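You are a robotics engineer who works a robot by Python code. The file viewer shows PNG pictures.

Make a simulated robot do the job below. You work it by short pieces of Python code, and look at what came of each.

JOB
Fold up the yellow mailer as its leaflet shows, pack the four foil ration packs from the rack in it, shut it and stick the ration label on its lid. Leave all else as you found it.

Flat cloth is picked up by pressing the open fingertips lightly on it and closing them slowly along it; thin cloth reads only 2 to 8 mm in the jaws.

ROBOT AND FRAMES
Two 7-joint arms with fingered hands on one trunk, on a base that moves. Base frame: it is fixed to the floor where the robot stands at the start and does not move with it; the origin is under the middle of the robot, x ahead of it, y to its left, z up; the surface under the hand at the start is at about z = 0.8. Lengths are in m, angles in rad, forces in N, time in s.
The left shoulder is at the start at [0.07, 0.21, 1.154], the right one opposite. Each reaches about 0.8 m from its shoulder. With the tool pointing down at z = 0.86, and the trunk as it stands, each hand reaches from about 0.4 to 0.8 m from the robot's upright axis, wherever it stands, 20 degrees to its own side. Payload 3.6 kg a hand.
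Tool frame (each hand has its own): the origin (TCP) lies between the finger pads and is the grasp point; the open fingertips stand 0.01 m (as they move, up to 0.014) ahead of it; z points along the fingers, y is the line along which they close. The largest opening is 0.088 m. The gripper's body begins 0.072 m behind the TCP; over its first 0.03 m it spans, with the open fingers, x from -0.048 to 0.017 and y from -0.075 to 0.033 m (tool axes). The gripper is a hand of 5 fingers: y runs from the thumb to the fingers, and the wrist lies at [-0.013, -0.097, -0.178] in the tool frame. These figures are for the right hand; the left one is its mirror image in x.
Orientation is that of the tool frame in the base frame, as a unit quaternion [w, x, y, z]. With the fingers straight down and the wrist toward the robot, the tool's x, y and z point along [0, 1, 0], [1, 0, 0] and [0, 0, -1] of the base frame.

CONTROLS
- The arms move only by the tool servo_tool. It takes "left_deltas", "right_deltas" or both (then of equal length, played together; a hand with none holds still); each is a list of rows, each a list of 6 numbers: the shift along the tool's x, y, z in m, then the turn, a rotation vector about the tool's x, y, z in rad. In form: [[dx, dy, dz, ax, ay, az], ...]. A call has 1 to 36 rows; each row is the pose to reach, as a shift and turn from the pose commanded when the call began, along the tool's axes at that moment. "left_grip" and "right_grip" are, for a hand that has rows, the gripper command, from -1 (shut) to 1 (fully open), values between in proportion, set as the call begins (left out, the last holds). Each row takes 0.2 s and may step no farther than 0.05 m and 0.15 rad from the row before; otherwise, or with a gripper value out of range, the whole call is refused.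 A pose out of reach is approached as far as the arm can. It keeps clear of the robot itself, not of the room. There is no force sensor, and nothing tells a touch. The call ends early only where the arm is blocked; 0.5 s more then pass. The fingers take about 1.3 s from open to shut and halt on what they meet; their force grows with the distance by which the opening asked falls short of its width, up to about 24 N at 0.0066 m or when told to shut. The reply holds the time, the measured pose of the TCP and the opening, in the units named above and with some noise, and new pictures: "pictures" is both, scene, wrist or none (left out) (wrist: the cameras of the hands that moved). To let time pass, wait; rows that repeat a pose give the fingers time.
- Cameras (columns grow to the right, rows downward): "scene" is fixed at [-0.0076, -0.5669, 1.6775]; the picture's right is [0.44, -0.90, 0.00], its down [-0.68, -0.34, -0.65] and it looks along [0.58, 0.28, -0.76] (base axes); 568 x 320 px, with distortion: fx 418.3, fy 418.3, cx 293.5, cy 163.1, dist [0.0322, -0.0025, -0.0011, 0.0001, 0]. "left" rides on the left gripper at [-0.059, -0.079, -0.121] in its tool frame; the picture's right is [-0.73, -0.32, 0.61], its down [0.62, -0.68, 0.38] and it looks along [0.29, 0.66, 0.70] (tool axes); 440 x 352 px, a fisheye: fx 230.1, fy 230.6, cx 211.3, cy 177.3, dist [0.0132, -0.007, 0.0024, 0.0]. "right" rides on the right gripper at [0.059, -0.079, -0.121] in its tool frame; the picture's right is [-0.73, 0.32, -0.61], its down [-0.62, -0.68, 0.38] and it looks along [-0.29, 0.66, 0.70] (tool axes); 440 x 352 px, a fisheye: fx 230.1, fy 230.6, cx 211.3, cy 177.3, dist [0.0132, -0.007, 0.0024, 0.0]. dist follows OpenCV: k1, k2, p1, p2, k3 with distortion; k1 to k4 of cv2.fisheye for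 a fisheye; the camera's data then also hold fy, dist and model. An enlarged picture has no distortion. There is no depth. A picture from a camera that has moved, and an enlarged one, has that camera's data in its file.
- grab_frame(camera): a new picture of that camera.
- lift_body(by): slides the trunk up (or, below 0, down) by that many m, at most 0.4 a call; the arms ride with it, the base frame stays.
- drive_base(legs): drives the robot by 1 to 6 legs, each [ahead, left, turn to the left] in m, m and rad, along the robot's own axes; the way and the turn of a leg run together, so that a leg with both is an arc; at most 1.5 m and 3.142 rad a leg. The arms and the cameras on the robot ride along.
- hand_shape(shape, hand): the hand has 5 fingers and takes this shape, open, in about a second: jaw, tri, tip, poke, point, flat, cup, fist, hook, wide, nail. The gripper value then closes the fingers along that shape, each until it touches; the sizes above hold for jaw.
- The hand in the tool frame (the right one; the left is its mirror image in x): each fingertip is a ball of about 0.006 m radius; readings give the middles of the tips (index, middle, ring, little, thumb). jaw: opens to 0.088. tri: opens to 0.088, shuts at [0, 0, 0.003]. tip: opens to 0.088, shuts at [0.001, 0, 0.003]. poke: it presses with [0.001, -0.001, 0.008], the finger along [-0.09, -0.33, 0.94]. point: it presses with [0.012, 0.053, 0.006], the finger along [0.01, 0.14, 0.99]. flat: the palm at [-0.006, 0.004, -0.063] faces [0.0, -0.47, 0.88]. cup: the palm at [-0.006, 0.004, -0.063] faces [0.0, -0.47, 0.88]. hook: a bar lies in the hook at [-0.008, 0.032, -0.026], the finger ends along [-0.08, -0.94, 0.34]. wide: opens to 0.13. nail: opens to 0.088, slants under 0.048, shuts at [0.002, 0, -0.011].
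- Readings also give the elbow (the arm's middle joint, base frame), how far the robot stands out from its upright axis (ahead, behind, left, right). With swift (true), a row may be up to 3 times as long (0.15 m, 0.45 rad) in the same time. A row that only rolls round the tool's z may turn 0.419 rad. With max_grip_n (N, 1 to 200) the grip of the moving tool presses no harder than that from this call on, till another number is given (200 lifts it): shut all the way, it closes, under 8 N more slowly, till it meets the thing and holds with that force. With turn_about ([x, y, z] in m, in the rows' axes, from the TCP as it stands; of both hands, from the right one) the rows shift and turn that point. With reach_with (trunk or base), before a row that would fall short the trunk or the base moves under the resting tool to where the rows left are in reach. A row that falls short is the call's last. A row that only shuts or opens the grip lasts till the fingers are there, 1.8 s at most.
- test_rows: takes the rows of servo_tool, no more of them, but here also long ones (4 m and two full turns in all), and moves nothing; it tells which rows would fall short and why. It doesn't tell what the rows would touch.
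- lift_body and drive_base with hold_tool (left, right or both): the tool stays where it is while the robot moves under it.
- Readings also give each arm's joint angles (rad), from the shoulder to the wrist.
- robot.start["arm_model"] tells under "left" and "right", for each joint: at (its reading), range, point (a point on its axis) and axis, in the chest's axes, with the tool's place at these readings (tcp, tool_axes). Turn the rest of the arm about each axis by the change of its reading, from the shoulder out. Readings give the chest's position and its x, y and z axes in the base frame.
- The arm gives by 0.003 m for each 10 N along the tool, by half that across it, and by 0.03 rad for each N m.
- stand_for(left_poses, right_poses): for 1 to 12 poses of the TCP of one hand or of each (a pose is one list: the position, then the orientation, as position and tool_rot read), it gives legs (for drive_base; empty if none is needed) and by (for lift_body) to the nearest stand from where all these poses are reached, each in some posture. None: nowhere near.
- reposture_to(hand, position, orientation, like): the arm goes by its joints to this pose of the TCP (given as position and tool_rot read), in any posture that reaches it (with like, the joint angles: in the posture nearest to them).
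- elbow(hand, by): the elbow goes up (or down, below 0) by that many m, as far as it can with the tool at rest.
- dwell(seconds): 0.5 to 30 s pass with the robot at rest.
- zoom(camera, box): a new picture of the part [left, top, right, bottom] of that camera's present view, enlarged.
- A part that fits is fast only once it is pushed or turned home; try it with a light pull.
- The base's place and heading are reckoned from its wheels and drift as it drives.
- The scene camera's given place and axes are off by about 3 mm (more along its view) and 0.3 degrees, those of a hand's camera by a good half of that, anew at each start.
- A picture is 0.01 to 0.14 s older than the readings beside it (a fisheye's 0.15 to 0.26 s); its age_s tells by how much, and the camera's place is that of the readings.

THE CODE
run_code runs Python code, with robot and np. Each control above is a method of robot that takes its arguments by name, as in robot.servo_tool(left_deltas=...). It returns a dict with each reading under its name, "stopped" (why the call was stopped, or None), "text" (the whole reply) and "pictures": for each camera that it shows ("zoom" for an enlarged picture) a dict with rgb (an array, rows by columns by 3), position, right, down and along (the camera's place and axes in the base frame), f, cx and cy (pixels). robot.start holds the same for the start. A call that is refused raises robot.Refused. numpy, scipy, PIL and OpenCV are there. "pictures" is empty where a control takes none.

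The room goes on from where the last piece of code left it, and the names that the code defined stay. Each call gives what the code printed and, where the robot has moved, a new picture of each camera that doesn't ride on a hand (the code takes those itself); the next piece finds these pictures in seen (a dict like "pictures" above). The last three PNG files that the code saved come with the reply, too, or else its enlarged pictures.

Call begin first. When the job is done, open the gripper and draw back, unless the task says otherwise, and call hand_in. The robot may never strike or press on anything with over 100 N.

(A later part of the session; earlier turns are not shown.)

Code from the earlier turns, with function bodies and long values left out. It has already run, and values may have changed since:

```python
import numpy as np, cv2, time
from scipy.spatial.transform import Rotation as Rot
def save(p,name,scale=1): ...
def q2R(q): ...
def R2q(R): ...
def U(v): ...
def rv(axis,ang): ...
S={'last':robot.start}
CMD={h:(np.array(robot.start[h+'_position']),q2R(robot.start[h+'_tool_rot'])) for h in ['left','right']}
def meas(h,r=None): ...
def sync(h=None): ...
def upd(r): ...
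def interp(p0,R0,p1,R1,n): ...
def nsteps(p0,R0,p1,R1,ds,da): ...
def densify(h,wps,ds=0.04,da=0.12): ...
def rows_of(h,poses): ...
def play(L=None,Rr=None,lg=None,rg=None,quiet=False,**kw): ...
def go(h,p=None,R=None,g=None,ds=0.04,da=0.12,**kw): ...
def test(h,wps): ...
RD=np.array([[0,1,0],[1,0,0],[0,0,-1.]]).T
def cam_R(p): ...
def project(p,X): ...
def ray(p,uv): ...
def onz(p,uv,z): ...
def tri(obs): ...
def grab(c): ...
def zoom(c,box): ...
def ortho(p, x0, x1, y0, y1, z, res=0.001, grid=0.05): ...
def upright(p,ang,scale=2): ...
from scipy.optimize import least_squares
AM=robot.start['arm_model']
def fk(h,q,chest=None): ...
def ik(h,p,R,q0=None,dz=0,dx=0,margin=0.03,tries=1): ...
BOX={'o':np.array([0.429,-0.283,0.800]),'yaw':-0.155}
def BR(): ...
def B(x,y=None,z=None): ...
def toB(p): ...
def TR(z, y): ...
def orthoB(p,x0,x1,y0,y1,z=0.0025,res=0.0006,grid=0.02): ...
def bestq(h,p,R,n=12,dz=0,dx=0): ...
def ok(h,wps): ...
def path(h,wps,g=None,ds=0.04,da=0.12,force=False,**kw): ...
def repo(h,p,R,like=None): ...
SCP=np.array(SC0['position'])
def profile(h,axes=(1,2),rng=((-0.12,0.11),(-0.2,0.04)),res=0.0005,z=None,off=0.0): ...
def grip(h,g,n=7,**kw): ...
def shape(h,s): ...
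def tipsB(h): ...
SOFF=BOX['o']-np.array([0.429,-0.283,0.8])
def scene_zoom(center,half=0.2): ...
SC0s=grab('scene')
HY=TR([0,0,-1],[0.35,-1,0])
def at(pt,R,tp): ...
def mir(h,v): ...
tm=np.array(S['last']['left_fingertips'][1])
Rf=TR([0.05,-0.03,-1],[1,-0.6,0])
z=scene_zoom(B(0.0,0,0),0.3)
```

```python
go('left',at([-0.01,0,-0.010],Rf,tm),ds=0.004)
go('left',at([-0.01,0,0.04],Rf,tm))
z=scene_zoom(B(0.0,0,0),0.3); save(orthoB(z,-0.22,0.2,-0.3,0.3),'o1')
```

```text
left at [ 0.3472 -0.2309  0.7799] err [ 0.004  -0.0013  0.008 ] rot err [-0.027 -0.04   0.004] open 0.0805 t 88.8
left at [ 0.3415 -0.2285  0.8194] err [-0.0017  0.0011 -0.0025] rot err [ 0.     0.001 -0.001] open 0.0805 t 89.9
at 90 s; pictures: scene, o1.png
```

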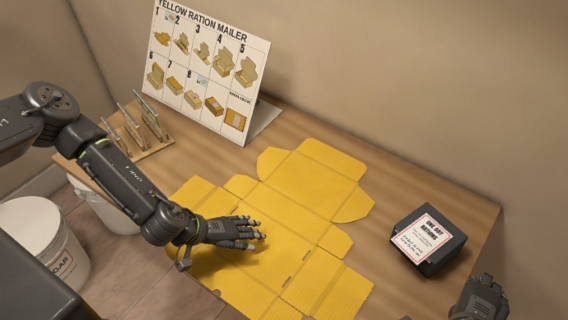

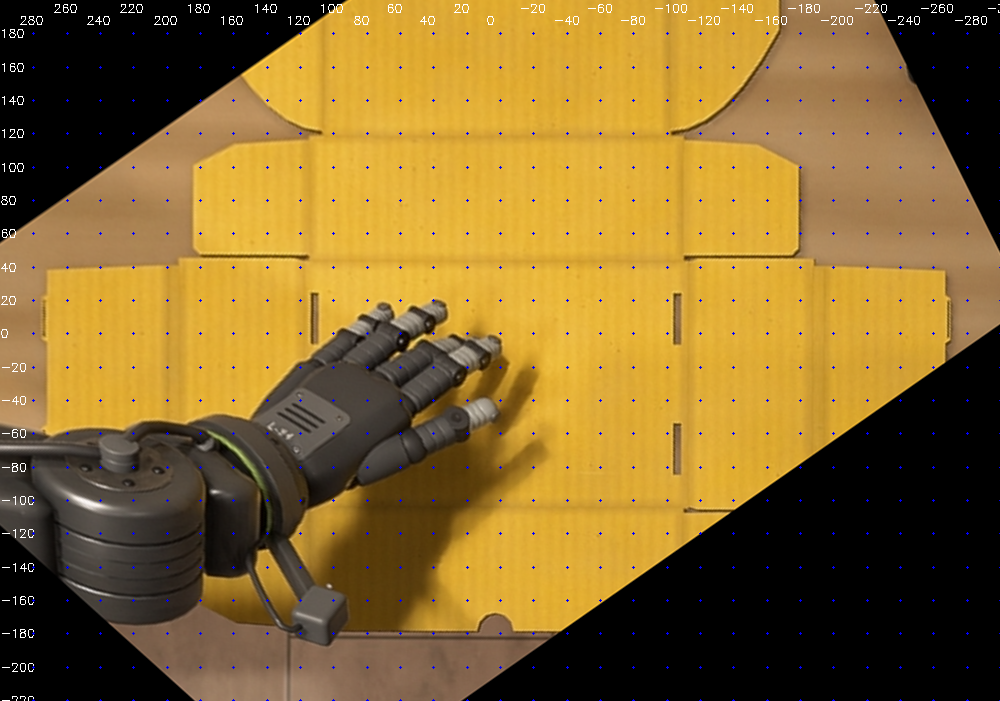

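```python
TBL=dict(o=BOX['o'].copy(),yaw=BOX['yaw'])
BOX['o']=B(-0.0305,0.0022,0)
def mm(a): return np.array(a,float)/1000
PAN={'base':(None,None,mm([(-75,-116.5),(75,-116.5),(75,116.5),(-75,116.5)])),
 'F':('base',(mm([-75,0]),[0,1,0]),mm([(-75,-112),(-148,-112),(-148,112),(-75,112)])),
 'K':('base',(mm([75,0]),[0,-1,0]),mm([(75,-112),(149,-112),(149,112),(75,112)])),
 'lid':('K',(mm([149,0]),[0,-1,0]),mm([(149,-104),(293,-104),(293,104),(149,104)])),
 'tuck':('lid',(mm([293,0]),[0,-1,0]),mm([(293,-100),(344,-100),(357,-94),(362,-82),(362,82),(357,94),(344,100),(293,100)]))}
for n,s in [('L',1),('R',-1)]:
    m_=np.array([1,s]); ax=[s,0,0]
    e=mm([(77,112),(77,179),(80,182),(130,182),(143,158),(146,112)])
    PAN['eF'+n]=('F',(mm([0,112*s]),ax),e*m_*[-1,1]); PAN['eK'+n]=('K',(mm([0,112*s]),ax),e*m_)
    PAN['d'+n]=('lid',(mm([0,104*s]),ax),mm([(151,104),(153,117),(162,133),(185,155),(212,170),(263,170),(286,104)])*m_)
    PAN['s'+n]=('base',(mm([0,116.5*s]),ax),mm([(-75,116.5),(-75,190),(75,190),(75,116.5)])*m_)
    PAN['r'+n]=('s'+n,(mm([0,190*s]),ax),mm([(-71,190),(-71,198),(71,198),(71,190)])*m_)
    PAN['i'+n]=('r'+n,(mm([0,198*s]),ax),mm([(-71,198),(-68,270),(68,270),(71,198)])*m_)
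ANG={k:0. for k in PAN}
def panT(k,A):
    par,h,_=PAN[k]
    if par is None:
        T=np.eye(4);T[2,3]=0.002;return T
    R=rv(h[1],np.radians(A.get(k,0))); pt=np.r_[h[0],0]; M=np.eye(4);M[:3,:3]=R;M[:3,3]=pt-R@pt
    return panT(par,A)@M
def ppt(k,xy,A=None,off=0):
    T=panT(k,A or ANG); xy=np.atleast_2d(xy); return (np.c_[xy,np.full(len(xy),off)]@T[:3,:3].T+T[:3,3]).squeeze()
def overlay(p,A=None,scale=2,only=None,col=(0,0,255),im=None,pts=None):
    A={**ANG,**(A or {})}
    if im is None: im=cv2.resize(np.ascontiguousarray(p['rgb']),None,fx=scale,fy=scale,interpolation=cv2.INTER_CUBIC)
    for k in (PAN if only is None else only):
        P=ppt(k,PAN[k][2],A); P=np.vstack([P,P[:1]])
        Q=np.vstack([np.linspace(a,b,10) for a,b in zip(P[:-1],P[1:])]); W=B(Q)
        uv=(project(p,W)+0.5)*scale-0.5; okk=((W-p['position'])@p['along']>0.01)&(np.abs(uv).max(1)<5000)
        for a,b,o1,o2 in zip(uv[:-1],uv[1:],okk[:-1],okk[1:]):
            if o1 and o2: cv2.line(im,tuple((a*16).astype(int)),tuple((b*16).astype(int)),col,1,cv2.LINE_AA,4)
    if pts is not None:
        for u in (project(p,B(np.atleast_2d(pts)))+0.5)*scale-0.5: cv2.drawMarker(im,(int(u[0]),int(u[1])),(255,0,0),cv2.MARKER_CROSS,8,1)
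    return im
def fitang(p,k,xy,uv,scale=2,A=None):
    A={**ANG,**(A or {})}; best=[]
    for a in np.arange(-30,185,0.5):
        A[k if isinstance(k,str) else k[0]]=a
        u=(project(p,B(ppt(k if isinstance(k,str) else k[1],mm(xy),A)))[0]+0.5)*scale-0.5; best.append((np.linalg.norm(u-uv),a))
    return min(best)[::-1]
shape('left','jaw')
go('left',B(0.02,0.02,0.06),HY,g=1)
go('left',B(0.02,0.02,0.02),quiet=True)
go('left',B(0.02,0.02,0.010),ds=0.005)
shape('right','flat'); tmR=np.array(S['last']['right_fingertips'][1]); print(S['last']['right_fingertips'])
def yawR(a): return rv([0,0,1],np.radians(a))
def HR(yaw,pitch,roll=0):
    # DN, rolled about ahead, pitched up by pitch, then yawed to the left by yaw (degrees, box axes)
    return BR()@yawR(yaw)@rv([0,1,0],-np.radians(pitch))@rv([1,0,0],np.radians(roll))@RD
def fw(th,r=0.06,y=-0.035,off=0.008):
    t=np.radians(th); return np.array([-0.075-r*np.cos(t)-off*np.sin(t),y,0.002+r*np.sin(t)-off*np.cos(t)])
for yw in [0,15,30]:
  for pt in [10,20]:
    R=HR(yw,pt); print(yw,pt,test('right',[(at([-0.17,-0.1,0.1],R,tmR),R),(at([-0.17,-0.035,-0.012],R,tmR),R),(at(fw(0),R,tmR),R),(at(fw(90),R,tmR),R)]).split('\n')[0])
save(overlay(grab('left')),'left')
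```

```text
left at [ 0.4166 -0.2524  0.8595] err [-0.001   0.0033 -0.0005] rot err [-0.001  0.006 -0.003] open 0.0863 t 92.6
left at [ 0.4182 -0.2534  0.8108] err [0.0006 0.0023 0.0008] rot err [-0.008  0.001 -0.003] open 0.0863 t 94.4
[[0.0089, 0.0769, -0.0156], [-0.009, 0.0851, -0.0123], [-0.0261, 0.0764, -0.0144], [-0.045, 0.0609, -0.0263], [0.0405, 0.044, -0.038]]
0 10 right hand would fall short: row 1 (row 1: joint 4 at its end (1 is at the shoulder); short by 0.224 m and 0.052 rad; another posture of the arm reaches the last pose; with reach_with the robot looks for a place from which the rows are in reach)
0 20 every row is in reach
15 10 right hand would fall short: row 1 (row 1: joint 4 at its end (1 is at the shoulder); short by 0.179 m and 0.105 rad; another posture of the arm reaches the last pose; with reach_with the robot looks for a place from which the rows are in reach)
15 20 every row is in reach
30 10 every row is in reach
30 20 every row is in reach
at 95 s; pictures: scene, left.png
```

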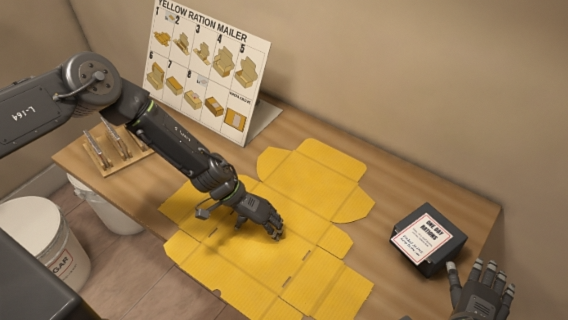

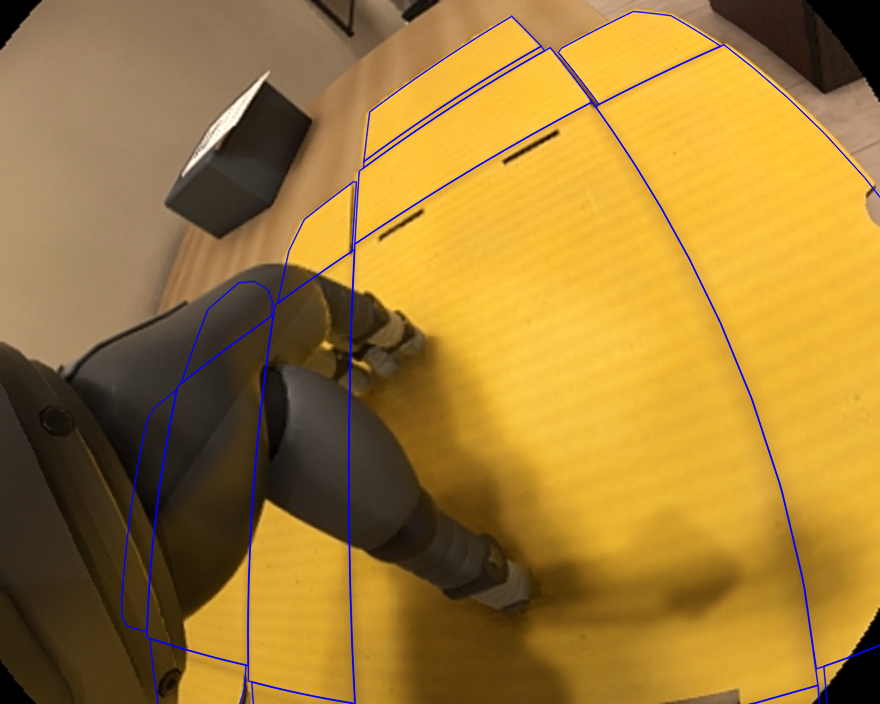

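```python
R=HR(15,20)
path('right',[(at([-0.17,-0.1,0.1],R,tmR),R),(at([-0.17,-0.04,-0.012],R,tmR),R),(at([-0.138,-0.04,-0.012],R,tmR),R)])
path('right',[(at(fw(t),R,tmR),R) for t in range(0,91,10)],ds=0.012)
a=overlay(grab('left'),{'F':90},only=['base','F','eFR','eFL'])
path('right',[(at(fw(t),R,tmR),R) for t in range(80,29,-10)]+[(at([-0.17,-0.06,0.06],R,tmR),R)],ds=0.012)
pL=grab('left'); save(a,'z1'); save(overlay(pL,{'F':70},only=['base','F']),'left'); save(overlay(grab('right'),{'F':70},only=['base','F']),'right')
```

```text
right at [ 0.1738 -0.2863  0.75  ] err [-0.0021  0.0034  0.0027] rot err [-0.001  0.003  0.006] open 0.0001 t 99.2
right at [ 0.23   -0.2934  0.8205] err [-0.001  -0.0001 -0.0008] rot err [-0.002  0.003  0.008] open 0.0001 t 101.8
right at [ 0.1407 -0.306   0.8191] err [-0.0005 -0.0015 -0.0002] rot err [-0.001  0.003  0.006] open 0.0001 t 104.8
at 105 s; pictures: scene, z1.png, left.png, right.png
```

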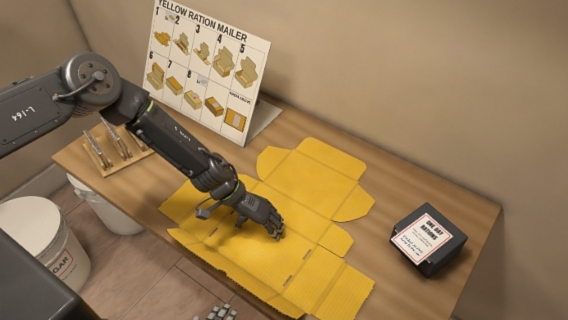

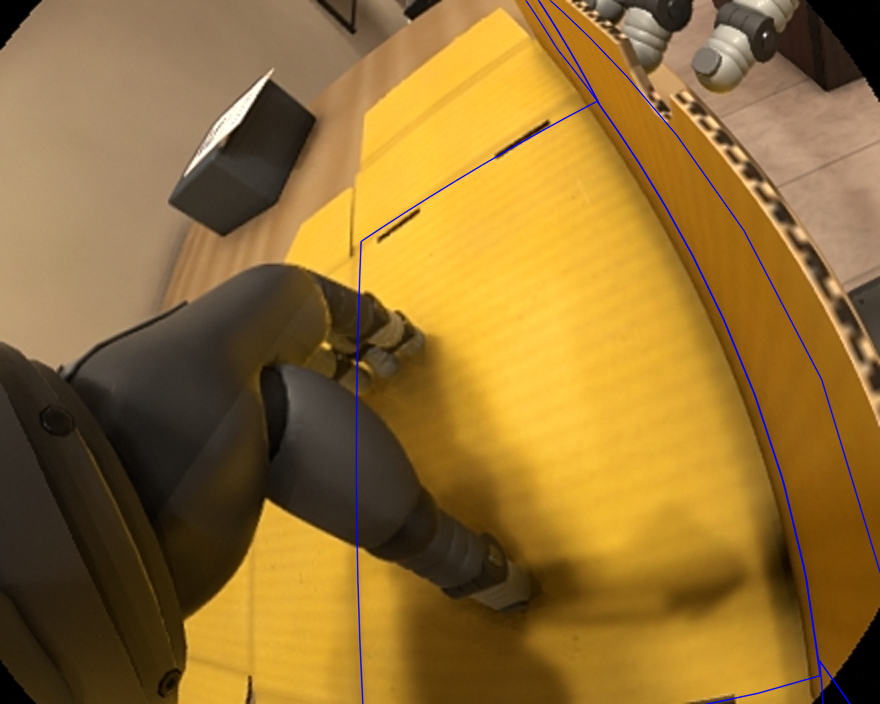

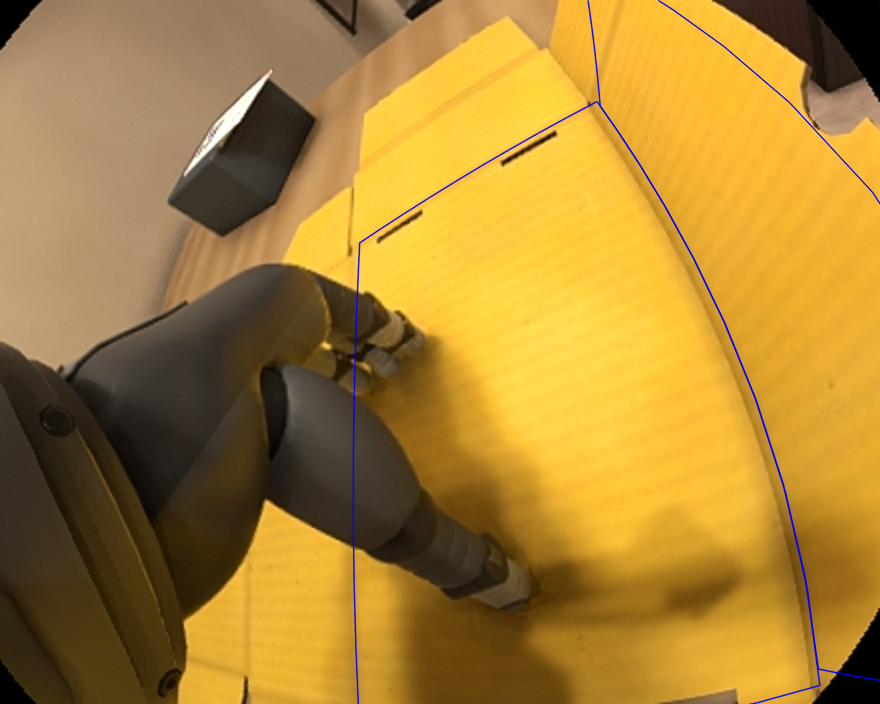

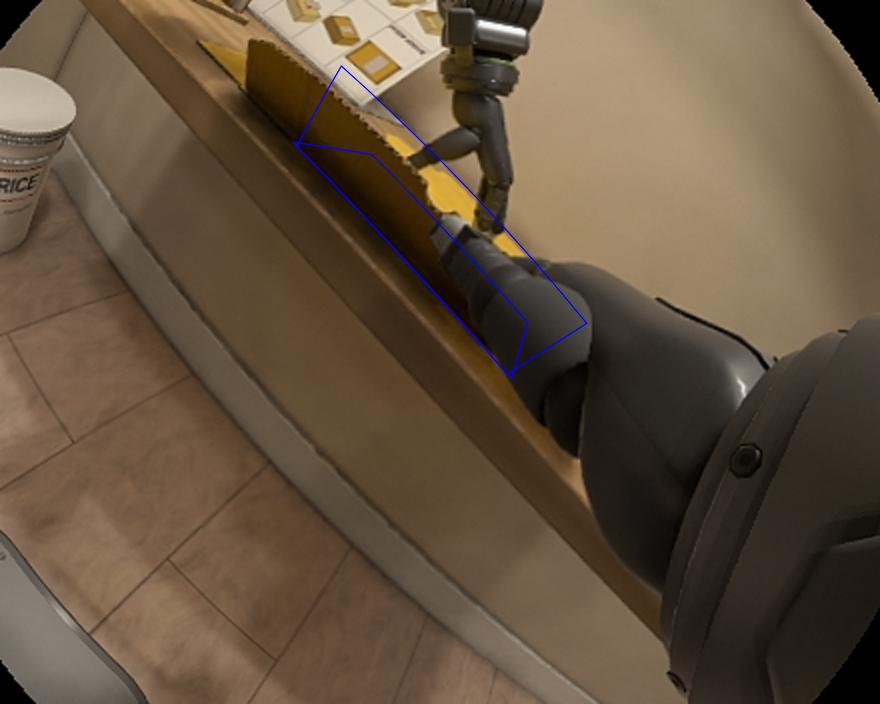

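```python
print(fitang(pL,'F',(-148,-10),(808,62)),fitang(pL,'F',(-148,10),(867,118)))
z=scene_zoom(B(-0.05,0,0.02),0.27); save(overlay(z,{'F':50},only=['base','F','eFR','eFL']),'z1')
```

```text
(np.float64(50.5), np.float64(1.9057772726325226)) (np.float64(47.5), np.float64(4.088793426058104))
Traceback (most recent call last):
  File "code22", line 3, in <module>
    z=scene_zoom(B(-0.05,0,0.02),0.27); save(overlay(z,{'F':50},only=['base','F','eFR','eFL']),'z1')
  File "code16", line 8, in scene_zoom
    z=zoom('scene',[c[0]-w,c[1]-w*0.563,c[0]+w,c[1]+w*0.563]); z=dict(z); z['position']=z['position']+SOFF; return z
  File "code3", line 87, in zoom
    def zoom(c,box): return robot.zoom(camera=c,box=[int(b) for b in box])['pictures']['zoom']
                            ~~~~~~~~~~^^^^^^^^^^^^^^^^^^^^^^^^^^^^^^^^^^^^
Refused: 321 is not a number from 0 to 320
at 105 s; pictures: none, as the robot has not moved
```

```python
def scene_zoom(center,half=0.2):
    c=project(SC0s,center-SOFF)[0]; d=np.linalg.norm(center-SCP); w=min(418*half/d,283); h=w*0.563
    c[0]=np.clip(c[0],w,568-w); c[1]=np.clip(c[1],h,320-h)
    z=zoom('scene',[c[0]-w,c[1]-h,c[0]+w,c[1]+h]); z=dict(z); z['position']=z['position']+SOFF; return z
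R2=HR(15,10)
path('right',[(at(fw(40,0.055),R,tmR),R)]+[(at(fw(t,0.055),R,tmR),R) for t in range(50,91,10)]+[(at(fw(t,0.055),R2,tmR),R2) for t in range(100,131,10)],ds=0.012)
pa=grab('left'); a=overlay(pa,{'F':125},only=['base','F','eFR','eFL'])
path('right',[(at(fw(t,0.055),R2,tmR),R2) for t in range(120,69,-10)]+[(at([-0.15,-0.06,0.07],R,tmR),R)],ds=0.012)
pL=grab('left'); save(a,'z1'); save(overlay(pL,{'F':85},only=['base','F']),'left')
z=scene_zoom(B(-0.05,0,0.02),0.27); save(overlay(z,{'F':85},only=['base','F','eFR','eFL']),'z2')
```

```text
right at [ 0.2598 -0.3     0.8242] err [-0.0021 -0.0003  0.0018] rot err [ 0.001 -0.001  0.007] open 0.0001 t 108.7
right at [ 0.1621 -0.308   0.8319] err [ 0.0011 -0.0004  0.0026] rot err [0.002 0.001 0.001] open 0.0001 t 111.5
at 112 s; pictures: scene, z1.png, left.png, z2.png
```

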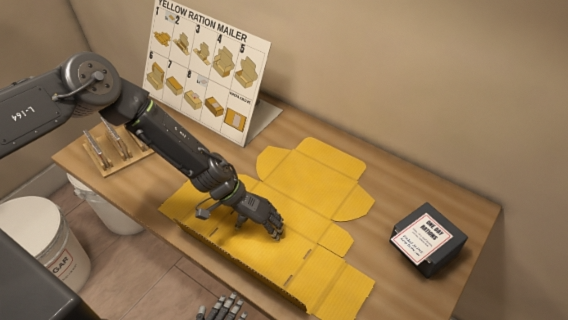

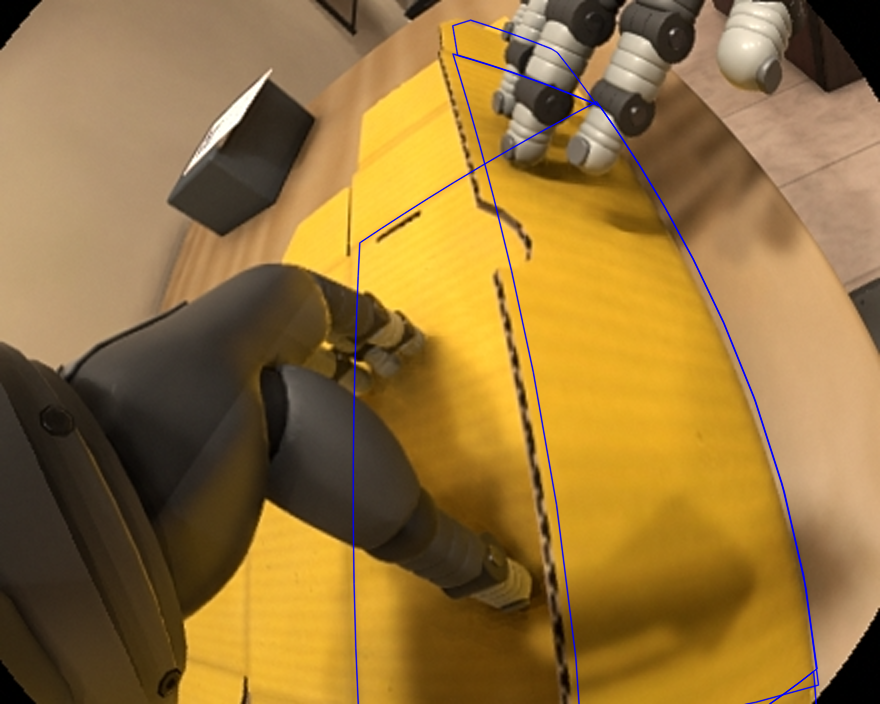

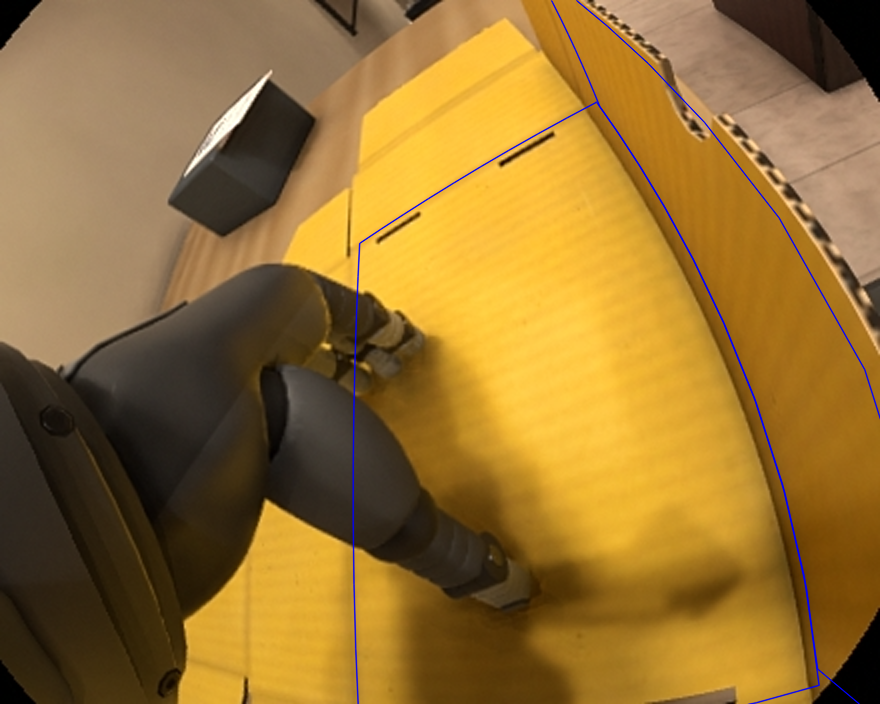

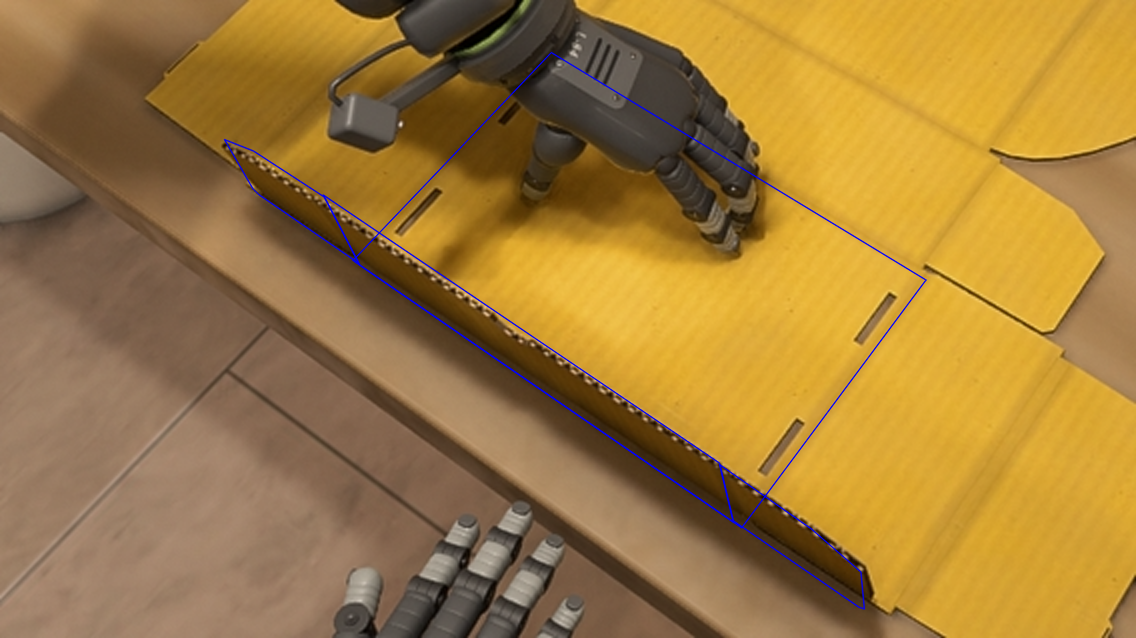

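```python
ANG['F']=83
go('right',B(-0.12,-0.22,0.16),HR(45,10))
shape('right','nail')
RN=HR(90,0)
path('right',[(B(0.105,-0.165,0.10),RN)],g=0.0)
grip('right',0.0,n=3)
print(S['last']['right_fingertips'],S['last']['right_joint angles'])
tn=np.array(S['last']['right_fingertips'][4])
RN=HR(90,4)
go('right',at([0.105,-0.195,0.02],RN,tn),RN)
print(tipsB('right'))
save(overlay(grab('right')),'right')
```

```text
right at [ 0.2424 -0.4715  0.9633] err [ 0.0002 -0.0003  0.0033] rot err [-0.002 -0.    -0.001] open 0.0001 t 113.5
right at [ 0.4726 -0.4533  0.9023] err [-0.0004 -0.0017  0.0023] rot err [ 0.002 -0.     0.001] open 0.0443 t 116.8
right at [ 0.4729 -0.4536  0.9021] err [-0.0001 -0.002   0.0021] rot err [ 0.002 -0.     0.001] open 0.0443 t 117.5
[[0.0002, 0.0281, -0.0103], [-0.0075, -0.003, -0.0386], [-0.0211, -0.0062, -0.0477], [-0.0315, -0.0071, -0.0522], [0.0008, -0.029, -0.011]] [1.087, 0.571, -1.311, 1.0, 1.887, -1.138, -1.372]
right at [ 0.4748 -0.4541  0.8112] err [ 0.0011 -0.0021  0.0002] rot err [ 0.004 -0.005  0.001] open 0.0443 t 118.7
[[ 0.1069 -0.1399  0.0236]
 [ 0.1145 -0.173   0.0495]
 [ 0.1281 -0.1769  0.0584]
 [ 0.1385 -0.1781  0.0629]
 [ 0.1063 -0.1969  0.02  ]]
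at 119 s; pictures: scene, right.png
```

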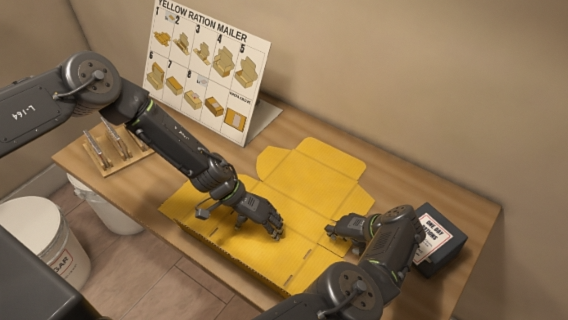

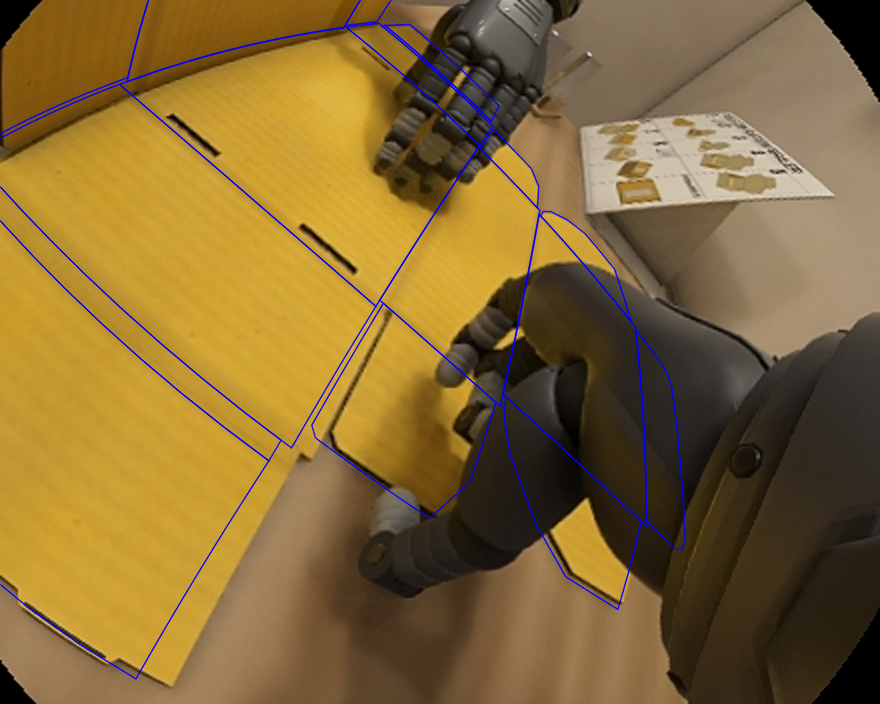

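```python
def fitbox(obs,scale=2,apply=True,fitz=False):
    # obs: (pic, point in box mm (3), pixel at scale)
    o0,y0=BOX['o'].copy(),BOX['yaw']
    def f(v):
        R=rv([0,0,1],y0+v[2]); o=o0+BR()@np.array([v[0],v[1],v[3] if fitz else 0])
        return np.concatenate([(project(p,R@mm(X)+o)[0]+0.5)*scale-0.5-np.array(uv) for p,X,uv in obs])
    s=least_squares(f,np.zeros(4),x_scale=[.001,.001,.01,.001]); v=s.x
    print('shift mm',(v[[0,1,3]]*1000).round(1),'deg',np.degrees(v[2]).round(2),'res',s.fun.round(1))
    if apply: BOX['o']=o0+BR()@np.array([v[0],v[1],0]); BOX['yaw']=y0+v[2]
pR=grab('right')
fitbox([(pR,(-40,-109,3),(193,135)),(pR,(40,-109,3),(328,249)),(pR,(68,-270,3),(172,686)),(pR,(75,-190,3),(312,460))],fitz=True)
t0=np.array(S['last']['right_fingertips'])
for z in [0.012,0.010,0.008,0.007,0.006]:
    go('right',at([0.105,-0.195,z],RN,tn),quiet=True)
    print(z,(meas('right')[0]-CMD['right'][0]),tipsB('right')[[0,4]].ravel(),(np.array(S['last']['right_fingertips'])-t0)[4])
pR=grab('right'); save(overlay(pR),'right'); save(zoom('right',[150,210,240,300]),'z1')
```

```text
shift mm [ 4.9  1.4 -3.4] deg 0.95 res [-1.9 -0.7  2.   2.7 -0.2  0.4 -0.1 -2.1]
right hand would fall short: row 1 (row 1: the arm is stretched; short by 0.009 m and 0.0 rad; the last pose is in reach with the trunk moved by -0.15 m; with reach_with the robot looks for a place from which the rows are in reach)
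Traceback (most recent call last):
  File "code25", line 15, in <module>
    go('right',at([0.105,-0.195,z],RN,tn),quiet=True)
    ~~^^^^^^^^^^^^^^^^^^^^^^^^^^^^^^^^^^^^^^^^^^^^^^^
  File "code3", line 54, in go
    return path(h,[(p,R)],g,ds,da,**kw)
  File "code12", line 8, in path
    if not force and not ok(h,wps): raise RuntimeError('not reachable')
                                    ^^^^^^^^^^^^^^^^^^^^^^^^^^^^^^^^^^^
RuntimeError: not reachable
at 119 s; pictures: scene
```

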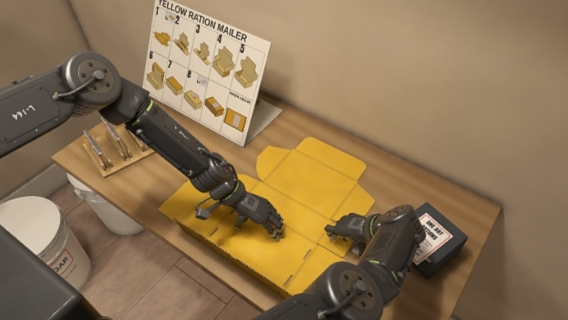

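```python
r=upd(robot.lift_body(by=-0.10,hold_tool='both')); print(r['stopped'])
for h in ['left','right']: print(h,meas(h)[0]-CMD[h][0],r[h+'_joint angles'])
for z in [0.012,0.010,0.008,0.007,0.006]:
    go('right',at([0.105,-0.195,z],RN,tn),quiet=True)
    print(z,(meas('right')[0]-CMD['right'][0]),tipsB('right')[[0,4]].ravel(),(np.array(S['last']['right_fingertips'])-t0)[4])
pR=grab('right'); save(overlay(pR),'right'); save(zoom('right',[150,210,240,300]),'z1')
```

```text
None
left [0.0012 0.0015 0.0024] [1.777, 0.26, -2.548, 1.642, 0.271, 0.04, 1.473]
right [ 0.0004 -0.0029 -0.    ] [1.079, 0.586, -1.292, 0.988, 1.96, -1.145, -1.433]
0.012 [-0.0003 -0.0035 -0.0001] [ 0.1067 -0.1416  0.0152  0.1053 -0.1985  0.0118] [0. 0. 0.]
0.01 [-0.0006 -0.0031  0.0005] [ 0.1063 -0.1412  0.0138  0.1049 -0.1982  0.0104] [0. 0. 0.]
0.008 [-0.0007 -0.0033  0.0007] [ 0.1062 -0.1414  0.012   0.1049 -0.1984  0.0086] [0. 0. 0.]
0.007 [-0.0023 -0.0023  0.0011] [ 0.1045 -0.1406  0.0114  0.1031 -0.1976  0.008 ] [0. 0. 0.]
0.006 [-0.0019 -0.0018  0.002 ] [ 0.1048 -0.1401  0.0113  0.1035 -0.1971  0.0079] [0. 0. 0.]
at 124 s; pictures: scene, right.png, z1.png
```

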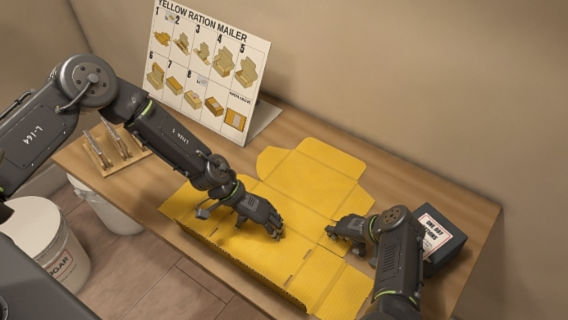

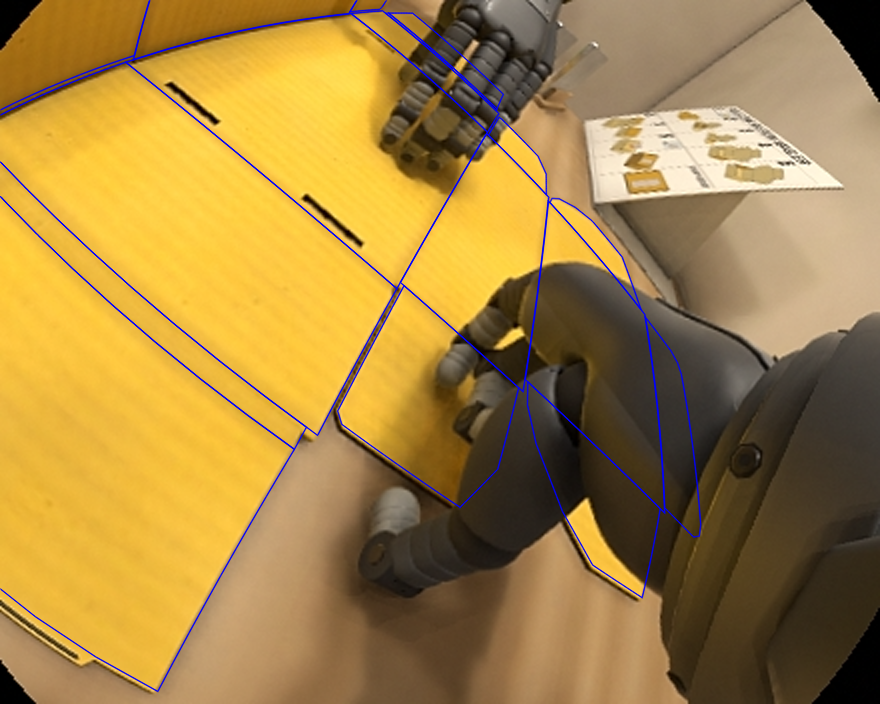

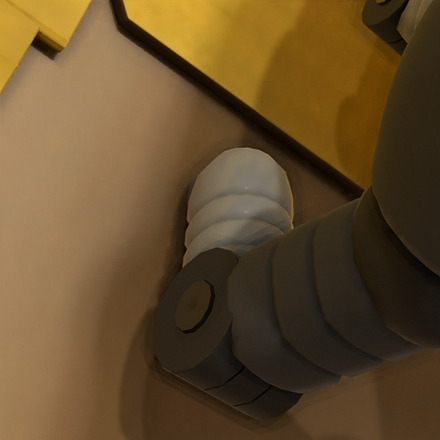

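```python
go('left',CMD['left'][0]+[0,0,-0.0015])
go('right',at([0.105,-0.180,0.0065],RN,tn),ds=0.003)
print(tipsB('right')[[0,4]]); a=zoom('right',[150,190,260,300])['rgb']
go('right',at([0.105,-0.178,0.02],RN,tn),ds=0.003)
print(tipsB('right')[[0,4]]); b=zoom('right',[150,190,260,300])['rgb']
save(np.hstack([a,b]),'z1'); save(overlay(grab('right')),'right'); save(overlay(grab('left')),'left')
```

```text
left at [ 0.4194 -0.2557  0.8127] err [0.0018 0.     0.0042] rot err [-0.012 -0.003  0.003] open 0.0863 t 124.5
right at [ 0.4823 -0.4416  0.7981] err [-0.002  -0.0063  0.0006] rot err [-0.002 -0.002 -0.001] open 0.0446 t 125.9
[[ 0.1055 -0.1295  0.0103]
 [ 0.1037 -0.1869  0.0065]]
right at [ 0.4849 -0.435   0.812 ] err [ 0.0004 -0.0017  0.001 ] rot err [ 0.002 -0.001  0.001] open 0.0426 t 127.5
[[ 0.1071 -0.1226  0.0243]
 [ 0.1058 -0.1788  0.0213]]
at 128 s; pictures: scene, z1.png, right.png, left.png
```

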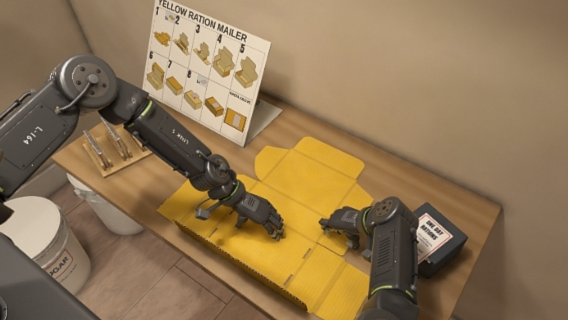

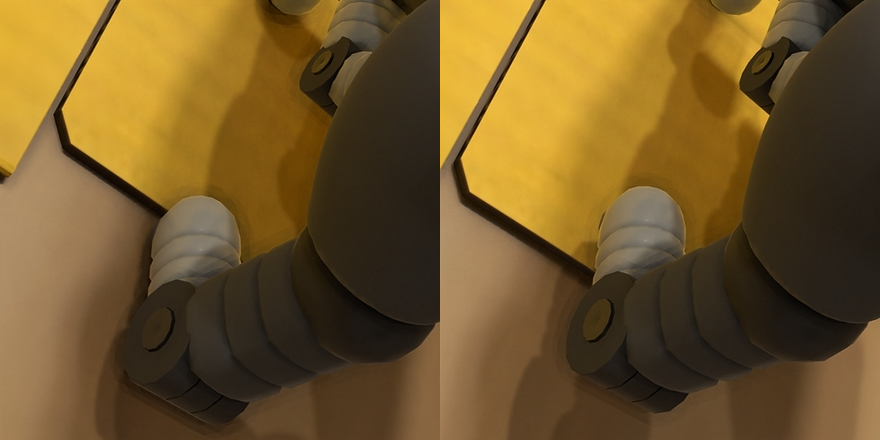

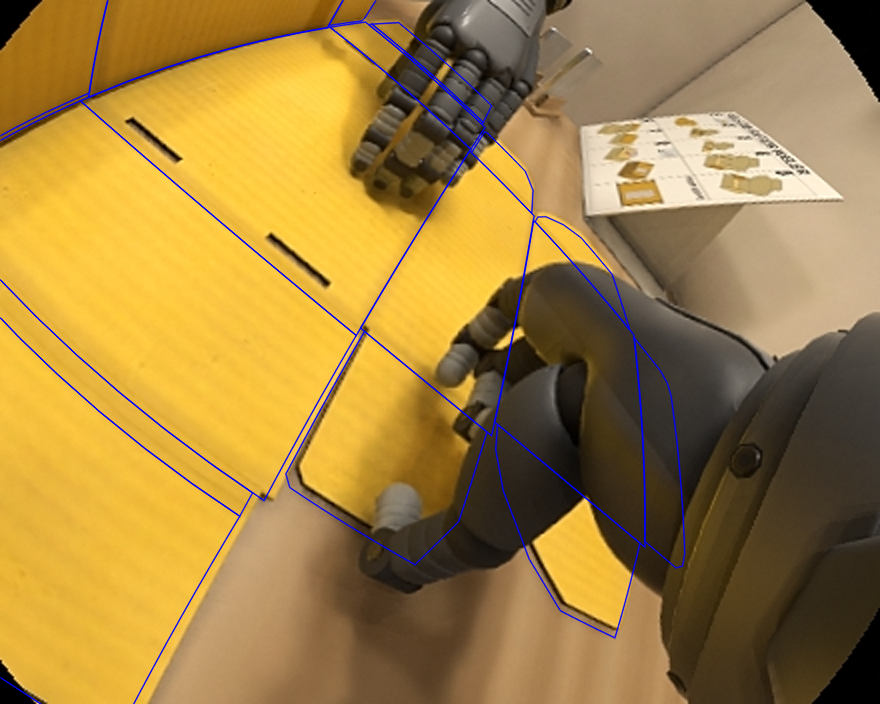

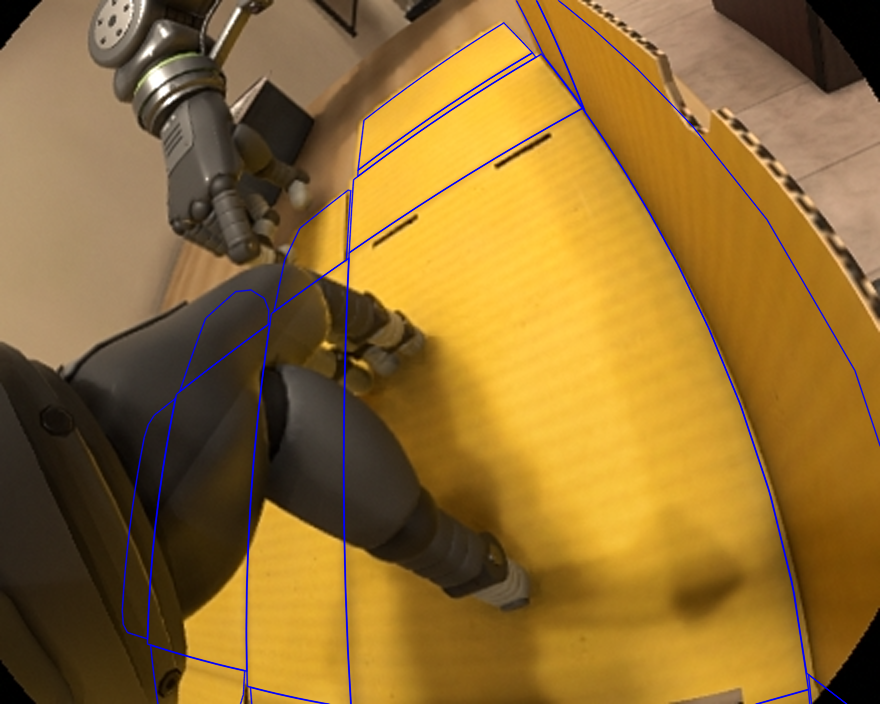

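```python
go('right',B(0.08,-0.22,0.12),HR(90,10)); sync('right')
go('left',B(0.02,0.02,0.12)); sync('left')
shape('right','point'); tpR=np.array(S['last']['right_fingertips'][0]); print(S['last']['right_fingertips'])
go('left',B(-0.08,-0.005,0.14),HR(0,7),g=0.2)
pL=grab('left'); pR=grab('right')
save(overlay(pL),'left'); save(overlay(pR),'right')
```

```text
right at [ 0.4476 -0.4998  0.9209] err [-0.001   0.0009  0.0009] rot err [ 0.002 -0.002 -0.002] open 0.0435 t 128.9
left at [ 0.423  -0.2553  0.9188] err [ 0.0007 -0.0006 -0.0012] rot err [0.004 0.004 0.001] open 0.082 t 130.3
[[0.0119, 0.0551, -0.0008], [-0.0072, -0.0066, -0.0456], [-0.0208, -0.0077, -0.0502], [-0.0323, -0.0098, -0.0508], [0.0157, 0.0281, -0.022]]
left hand would fall short: row 1 (row 1: joint 3 at its end (1 is at the shoulder); short by 0.098 m and 1.152 rad; another posture of the arm reaches the last pose; with reach_with the robot looks for a place from which the rows are in reach)
Traceback (most recent call last):
  File "code28", line 5, in <module>
    go('left',B(-0.08,-0.005,0.14),HR(0,7),g=0.2)
    ~~^^^^^^^^^^^^^^^^^^^^^^^^^^^^^^^^^^^^^^^^^^^
  File "code3", line 54, in go
    return path(h,[(p,R)],g,ds,da,**kw)
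  File "code12", line 8, in path
    if not force and not ok(h,wps): raise RuntimeError('not reachable')
                                    ^^^^^^^^^^^^^^^^^^^^^^^^^^^^^^^^^^^
RuntimeError: not reachable
at 132 s; pictures: scene
```

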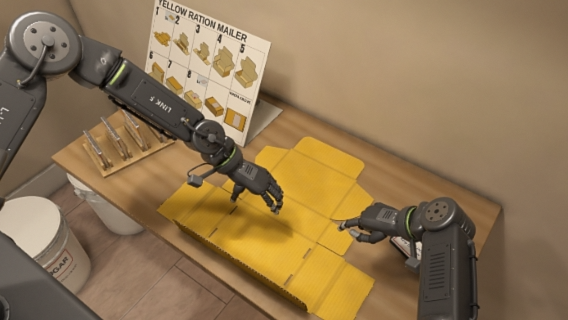

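```python
def jm(h,q):
    rg=np.array(AM[h]['range']); return np.minimum(q-rg[:,0],rg[:,1]-q)
def fkfast_setup(h):
    m=AM[h]; return np.array(m['at']),np.array(m['point']),np.array([U(a) for a in m['axis']]),np.array(m['tcp']),np.array(m['tool_axes']).T,np.array(m['range'])
FKS={h:fkfast_setup(h) for h in AM}
def fkJ(h,q):
    at_,P,A,tcp,TA,_=FKS[h]; R=np.eye(3); t=np.zeros(3); ps=np.zeros((7,3)); ax=np.zeros((7,3))
    for i in range(7):
        ps[i]=R@P[i]+t; ax[i]=R@A[i]; Ri=cv2.Rodrigues(A[i]*(q[i]-at_[i]))[0]; t=R@(P[i]-Ri@P[i])+t; R=R@Ri
    p=R@tcp+t; J=np.vstack([np.cross(ax,p-ps).T,ax.T]); return p,R@TA,J,ps
def ikopt(h,p,R,q0,dz=0,dx=0,dy=0,it=80):
    cR=np.array(S['last']['chest axes']).T; cp=np.array(S['last']['chest position'])+[0,0,dz]+cR[:,0]*dx+cR[:,1]*dy
    pt=cR.T@(p-cp); Rt=cR.T@R; rg=FKS[h][5]; q=np.array(q0,float)
    for k in range(it):
        pp,RR,J,ps=fkJ(h,q); e=np.r_[pt-pp,0.3*cv2.Rodrigues(Rt@RR.T)[0].ravel()]; J=J*np.array([1,1,1,.3,.3,.3])[:,None]
        Jp=J.T@np.linalg.inv(J@J.T+1e-4*np.eye(6))
        g=np.exp(-(q-rg[:,0])/0.25)-np.exp(-(rg[:,1]-q)/0.25)
        dq=Jp@e+(np.eye(7)-Jp@J)@g*(0.3 if k<it-8 else 0); dq*=min(1,0.3/(np.abs(dq).max()+1e-9)); q=np.clip(q+dq,rg[:,0],rg[:,1])
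    return q,np.linalg.norm(e),jm(h,q).min(),toB(cp+cR@ps[3])
QN=[1.0,0.6,-1.4,1.7,0.4,-0.8,1.0]
def best(h,p,R,**k):
    o=[ikopt(h,p,R,q,**k) for q in [S['last'][h+'_joint angles'],QN,[0.8,0.6,-1.0,1.3,1.8,-1.0,-1.2],[0.5,0.5,-0.6,1.6,-1.0,-0.8,1.5]]]
    o.sort(key=lambda a:(a[1]>0.002,-a[2] if a[1]<=0.002 else a[1])); return o[0]
print(S['last']['left_joint angles'],toB(S['last']['left_elbow']))
for dz in [0,0.1,0.2]:
  for z in [0.05,0.14]: print(dz,z,best('left',B(-0.08,-0.005,z),HR(0,7),dz=dz))
```

```text
[2.084, 0.278, -2.562, 1.778, -0.164, 0.171, 2.07] [-0.1281  0.2784  0.5048]
0 0.05 (array([ 1.7936, -0.0206, -2.3627,  2.1605,  0.679 , -1.3651,  2.5235]), np.float64(9.508199615517185e-17), np.float64(0.048664041780774436), array([-0.0978,  0.185 ,  0.4248]))
0 0.14 (array([ 2.1361, -0.0078, -2.2702,  2.2922,  0.9314, -1.2315,  2.4978]), np.float64(4.24288858369985e-16), np.float64(0.1822001350090603), array([-0.132 ,  0.1876,  0.5258]))
0.1 0.05 (array([-0.1829, -0.0754, -0.6439,  1.9146, -0.6154, -1.1717,  0.6378]), np.float64(1.6653345369377348e-16), np.float64(0.24197188253706292), array([-0.4343,  0.1753,  0.1741]))
0.1 0.14 (array([-0.2193, -0.2691, -0.6048,  2.1404, -0.6663, -1.3494,  0.3436]), np.float64(3.6289424188727215e-16), np.float64(0.06429145231791678), array([-0.4425,  0.1185,  0.1883]))
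0.2 0.05 (array([-0.0567,  0.062 , -0.7855,  1.5656, -0.6355, -0.9931,  1.0223]), np.float64(3.1409514705139295e-16), np.float64(0.4205739926940164), array([-0.3982,  0.2138,  0.2696]))
0.2 0.14 (array([-0.1743, -0.0573, -0.6532,  1.8846, -0.614 , -1.153 ,  0.6733]), np.float64(2.3550268827268343e-16), np.float64(0.2606895502518196), array([-0.4319,  0.1806,  0.2732]))
at 132 s; pictures: none, as the robot has not moved
```

```python
for pt in [15,25]:
  for dz in [0,0.06]:
    for z in [0.05,0.14]: print(pt,dz,z,best('left',B(-0.08,-0.005,z),HR(0,pt),dz=dz))
for dz in [0,0.06,0.1]: print(dz,best('right',at([0.12,-0.09,0.01],HR(90,35),tpR),HR(90,35),dz=dz),best('right',at([0.085,-0.09,0.055],HR(100,25),tpR),HR(100,25),dz=dz))
r=upd(robot.elbow(hand='left',by=-0.15)); print(r['left_joint angles'],toB(r['left_elbow']))
print(test('left',[(B(-0.08,-0.005,0.14),HR(0,20)),(B(-0.08,-0.005,0.05),HR(0,20))]))
```

```text
15 0 0.05 (array([-0.2513, -0.1874, -0.6724,  2.1736, -0.7404, -1.2387,  0.4468]), np.float64(3.052139844665782e-16), np.float64(0.17501413061943127), array([-0.4543,  0.1412,  0.0836]))
15 0 0.14 (array([ 2.1539, -0.1235, -2.3183,  2.3272,  0.8451, -1.3446,  2.6722]), np.float64(1.9655458095546192e-16), np.float64(0.069109488745563), array([-0.1385,  0.1534,  0.5271]))
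15 0.06 0.05 (array([-0.2354, -0.0692, -0.6837,  2.0248, -0.7362, -1.125 ,  0.6503]), np.float64(2.785311793834451e-16), np.float64(0.28869352119728187), array([-0.4509,  0.1765,  0.1362]))
15 0.06 0.14 (array([-0.2471, -0.2564, -0.677 ,  2.2346, -0.7565, -1.2997,  0.3505]), np.float64(3.363943721456812e-16), np.float64(0.11401258731598984), array([-0.4519,  0.1207,  0.1491]))
25 0 0.05 (array([-0.2775, -0.0686, -0.744 ,  2.1592, -0.8818, -1.0829,  0.6486]), np.float64(6.592519816737927e-17), np.float64(0.33084912652765786), array([-0.4646,  0.1756,  0.0789]))
25 0 0.14 (array([-0.2517, -0.2607, -0.7717,  2.343 , -0.8741, -1.2576,  0.3336]), np.float64(5.821670990609844e-17), np.float64(0.1407028265457868), array([-0.4549,  0.1175,  0.0907]))
25 0.06 0.05 (array([-0.2566,  0.0193, -0.754 ,  1.993 , -0.9338, -0.9901,  0.8754]), np.float64(1.8898337419629096e-16), np.float64(0.42068755271659), array([-0.4589,  0.2022,  0.1354]))
25 0.06 0.14 (array([-0.2771, -0.1249, -0.7477,  2.2297, -0.8691, -1.1366,  0.5402]), np.float64(2.843901772538848e-16), np.float64(0.2765295102296064), array([-0.4641,  0.1584,  0.1416]))
0 (array([ 1.0176,  0.2216, -1.0063,  0.1531,  2.3116, -1.4137, -2.0547]), np.float64(0.039416773006060474), np.float64(0.0), array([-0.1591, -0.2894,  0.215 ])) (array([ 1.2198,  0.2645, -1.8428,  0.263 , -0.2574,  1.4137,  1.1071]), np.float64(0.05782296236627413), np.float64(0.0), array([-0.1245, -0.2493,  0.262 ]))
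0.06 (array([ 0.9672,  0.1612, -1.0046,  0.0349,  2.3194, -1.4137, -2.1737]), np.float64(0.06156381649088748), np.float64(0.0), array([-0.164 , -0.2712,  0.26  ])) (array([ 1.0697,  0.2043, -1.2767,  0.1558,  2.3454, -1.4137, -2.0883]), np.float64(0.03197828735469502), np.float64(0.0), array([-0.1482, -0.286 ,  0.2909]))
0.1 (array([ 0.7978,  0.2319, -0.6445,  0.3349, -1.1981,  1.3655,  1.0678]), np.float64(0.08277191292036785), np.float64(0.04826969997853037), array([-0.1502, -0.2347,  0.3096])) (array([ 1.1228,  0.3106, -2.0135,  0.4139, -0.0626,  1.2734,  0.9576]), np.float64(0.04297131084992167), np.float64(0.1403205919678978), array([-0.1456, -0.2368,  0.3172]))
[1.717, 0.579, -2.004, 1.782, -1.442, 0.56, 3.019] [-0.1293  0.3583  0.4024]
left hand would fall short: row 1, 2 (row 1: joint 3, 7 at its end (1 is at the shoulder); short by 0.097 m and 1.187 rad; another posture of the arm reaches the last pose; with reach_with the robot looks for a place from which the rows are in reach)
left fingertips at the last pose, as now bent (base frame): [[0.366, -0.276, 0.866], [0.369, -0.262, 0.864], [0.369, -0.248, 0.868], [0.364, -0.234, 0.882], [0.273, -0.258, 0.832]]
at 136 s; pictures: scene
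```

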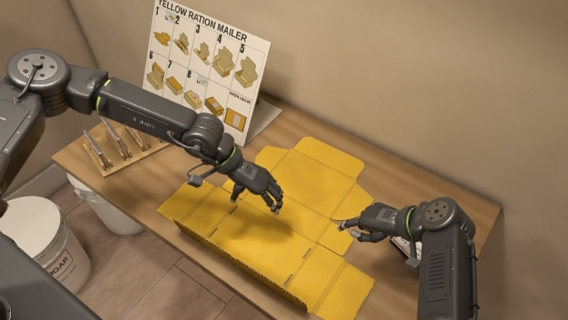

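```python
pL=grab('left'); save(overlay(pL),'left')
uv=project(pL,B(0.24,-0.3,0.03))[0]; print(uv)
zL=zoom('left',[uv[0]-45,uv[1]-45,uv[0]+45,uv[1]+45]); save(zL,'z1',2)
pR=grab('right'); save(overlay(pR),'right')
```

```text
[148.3114 120.595 ]
at 139 s; pictures: left.png, z1.png, right.png
```

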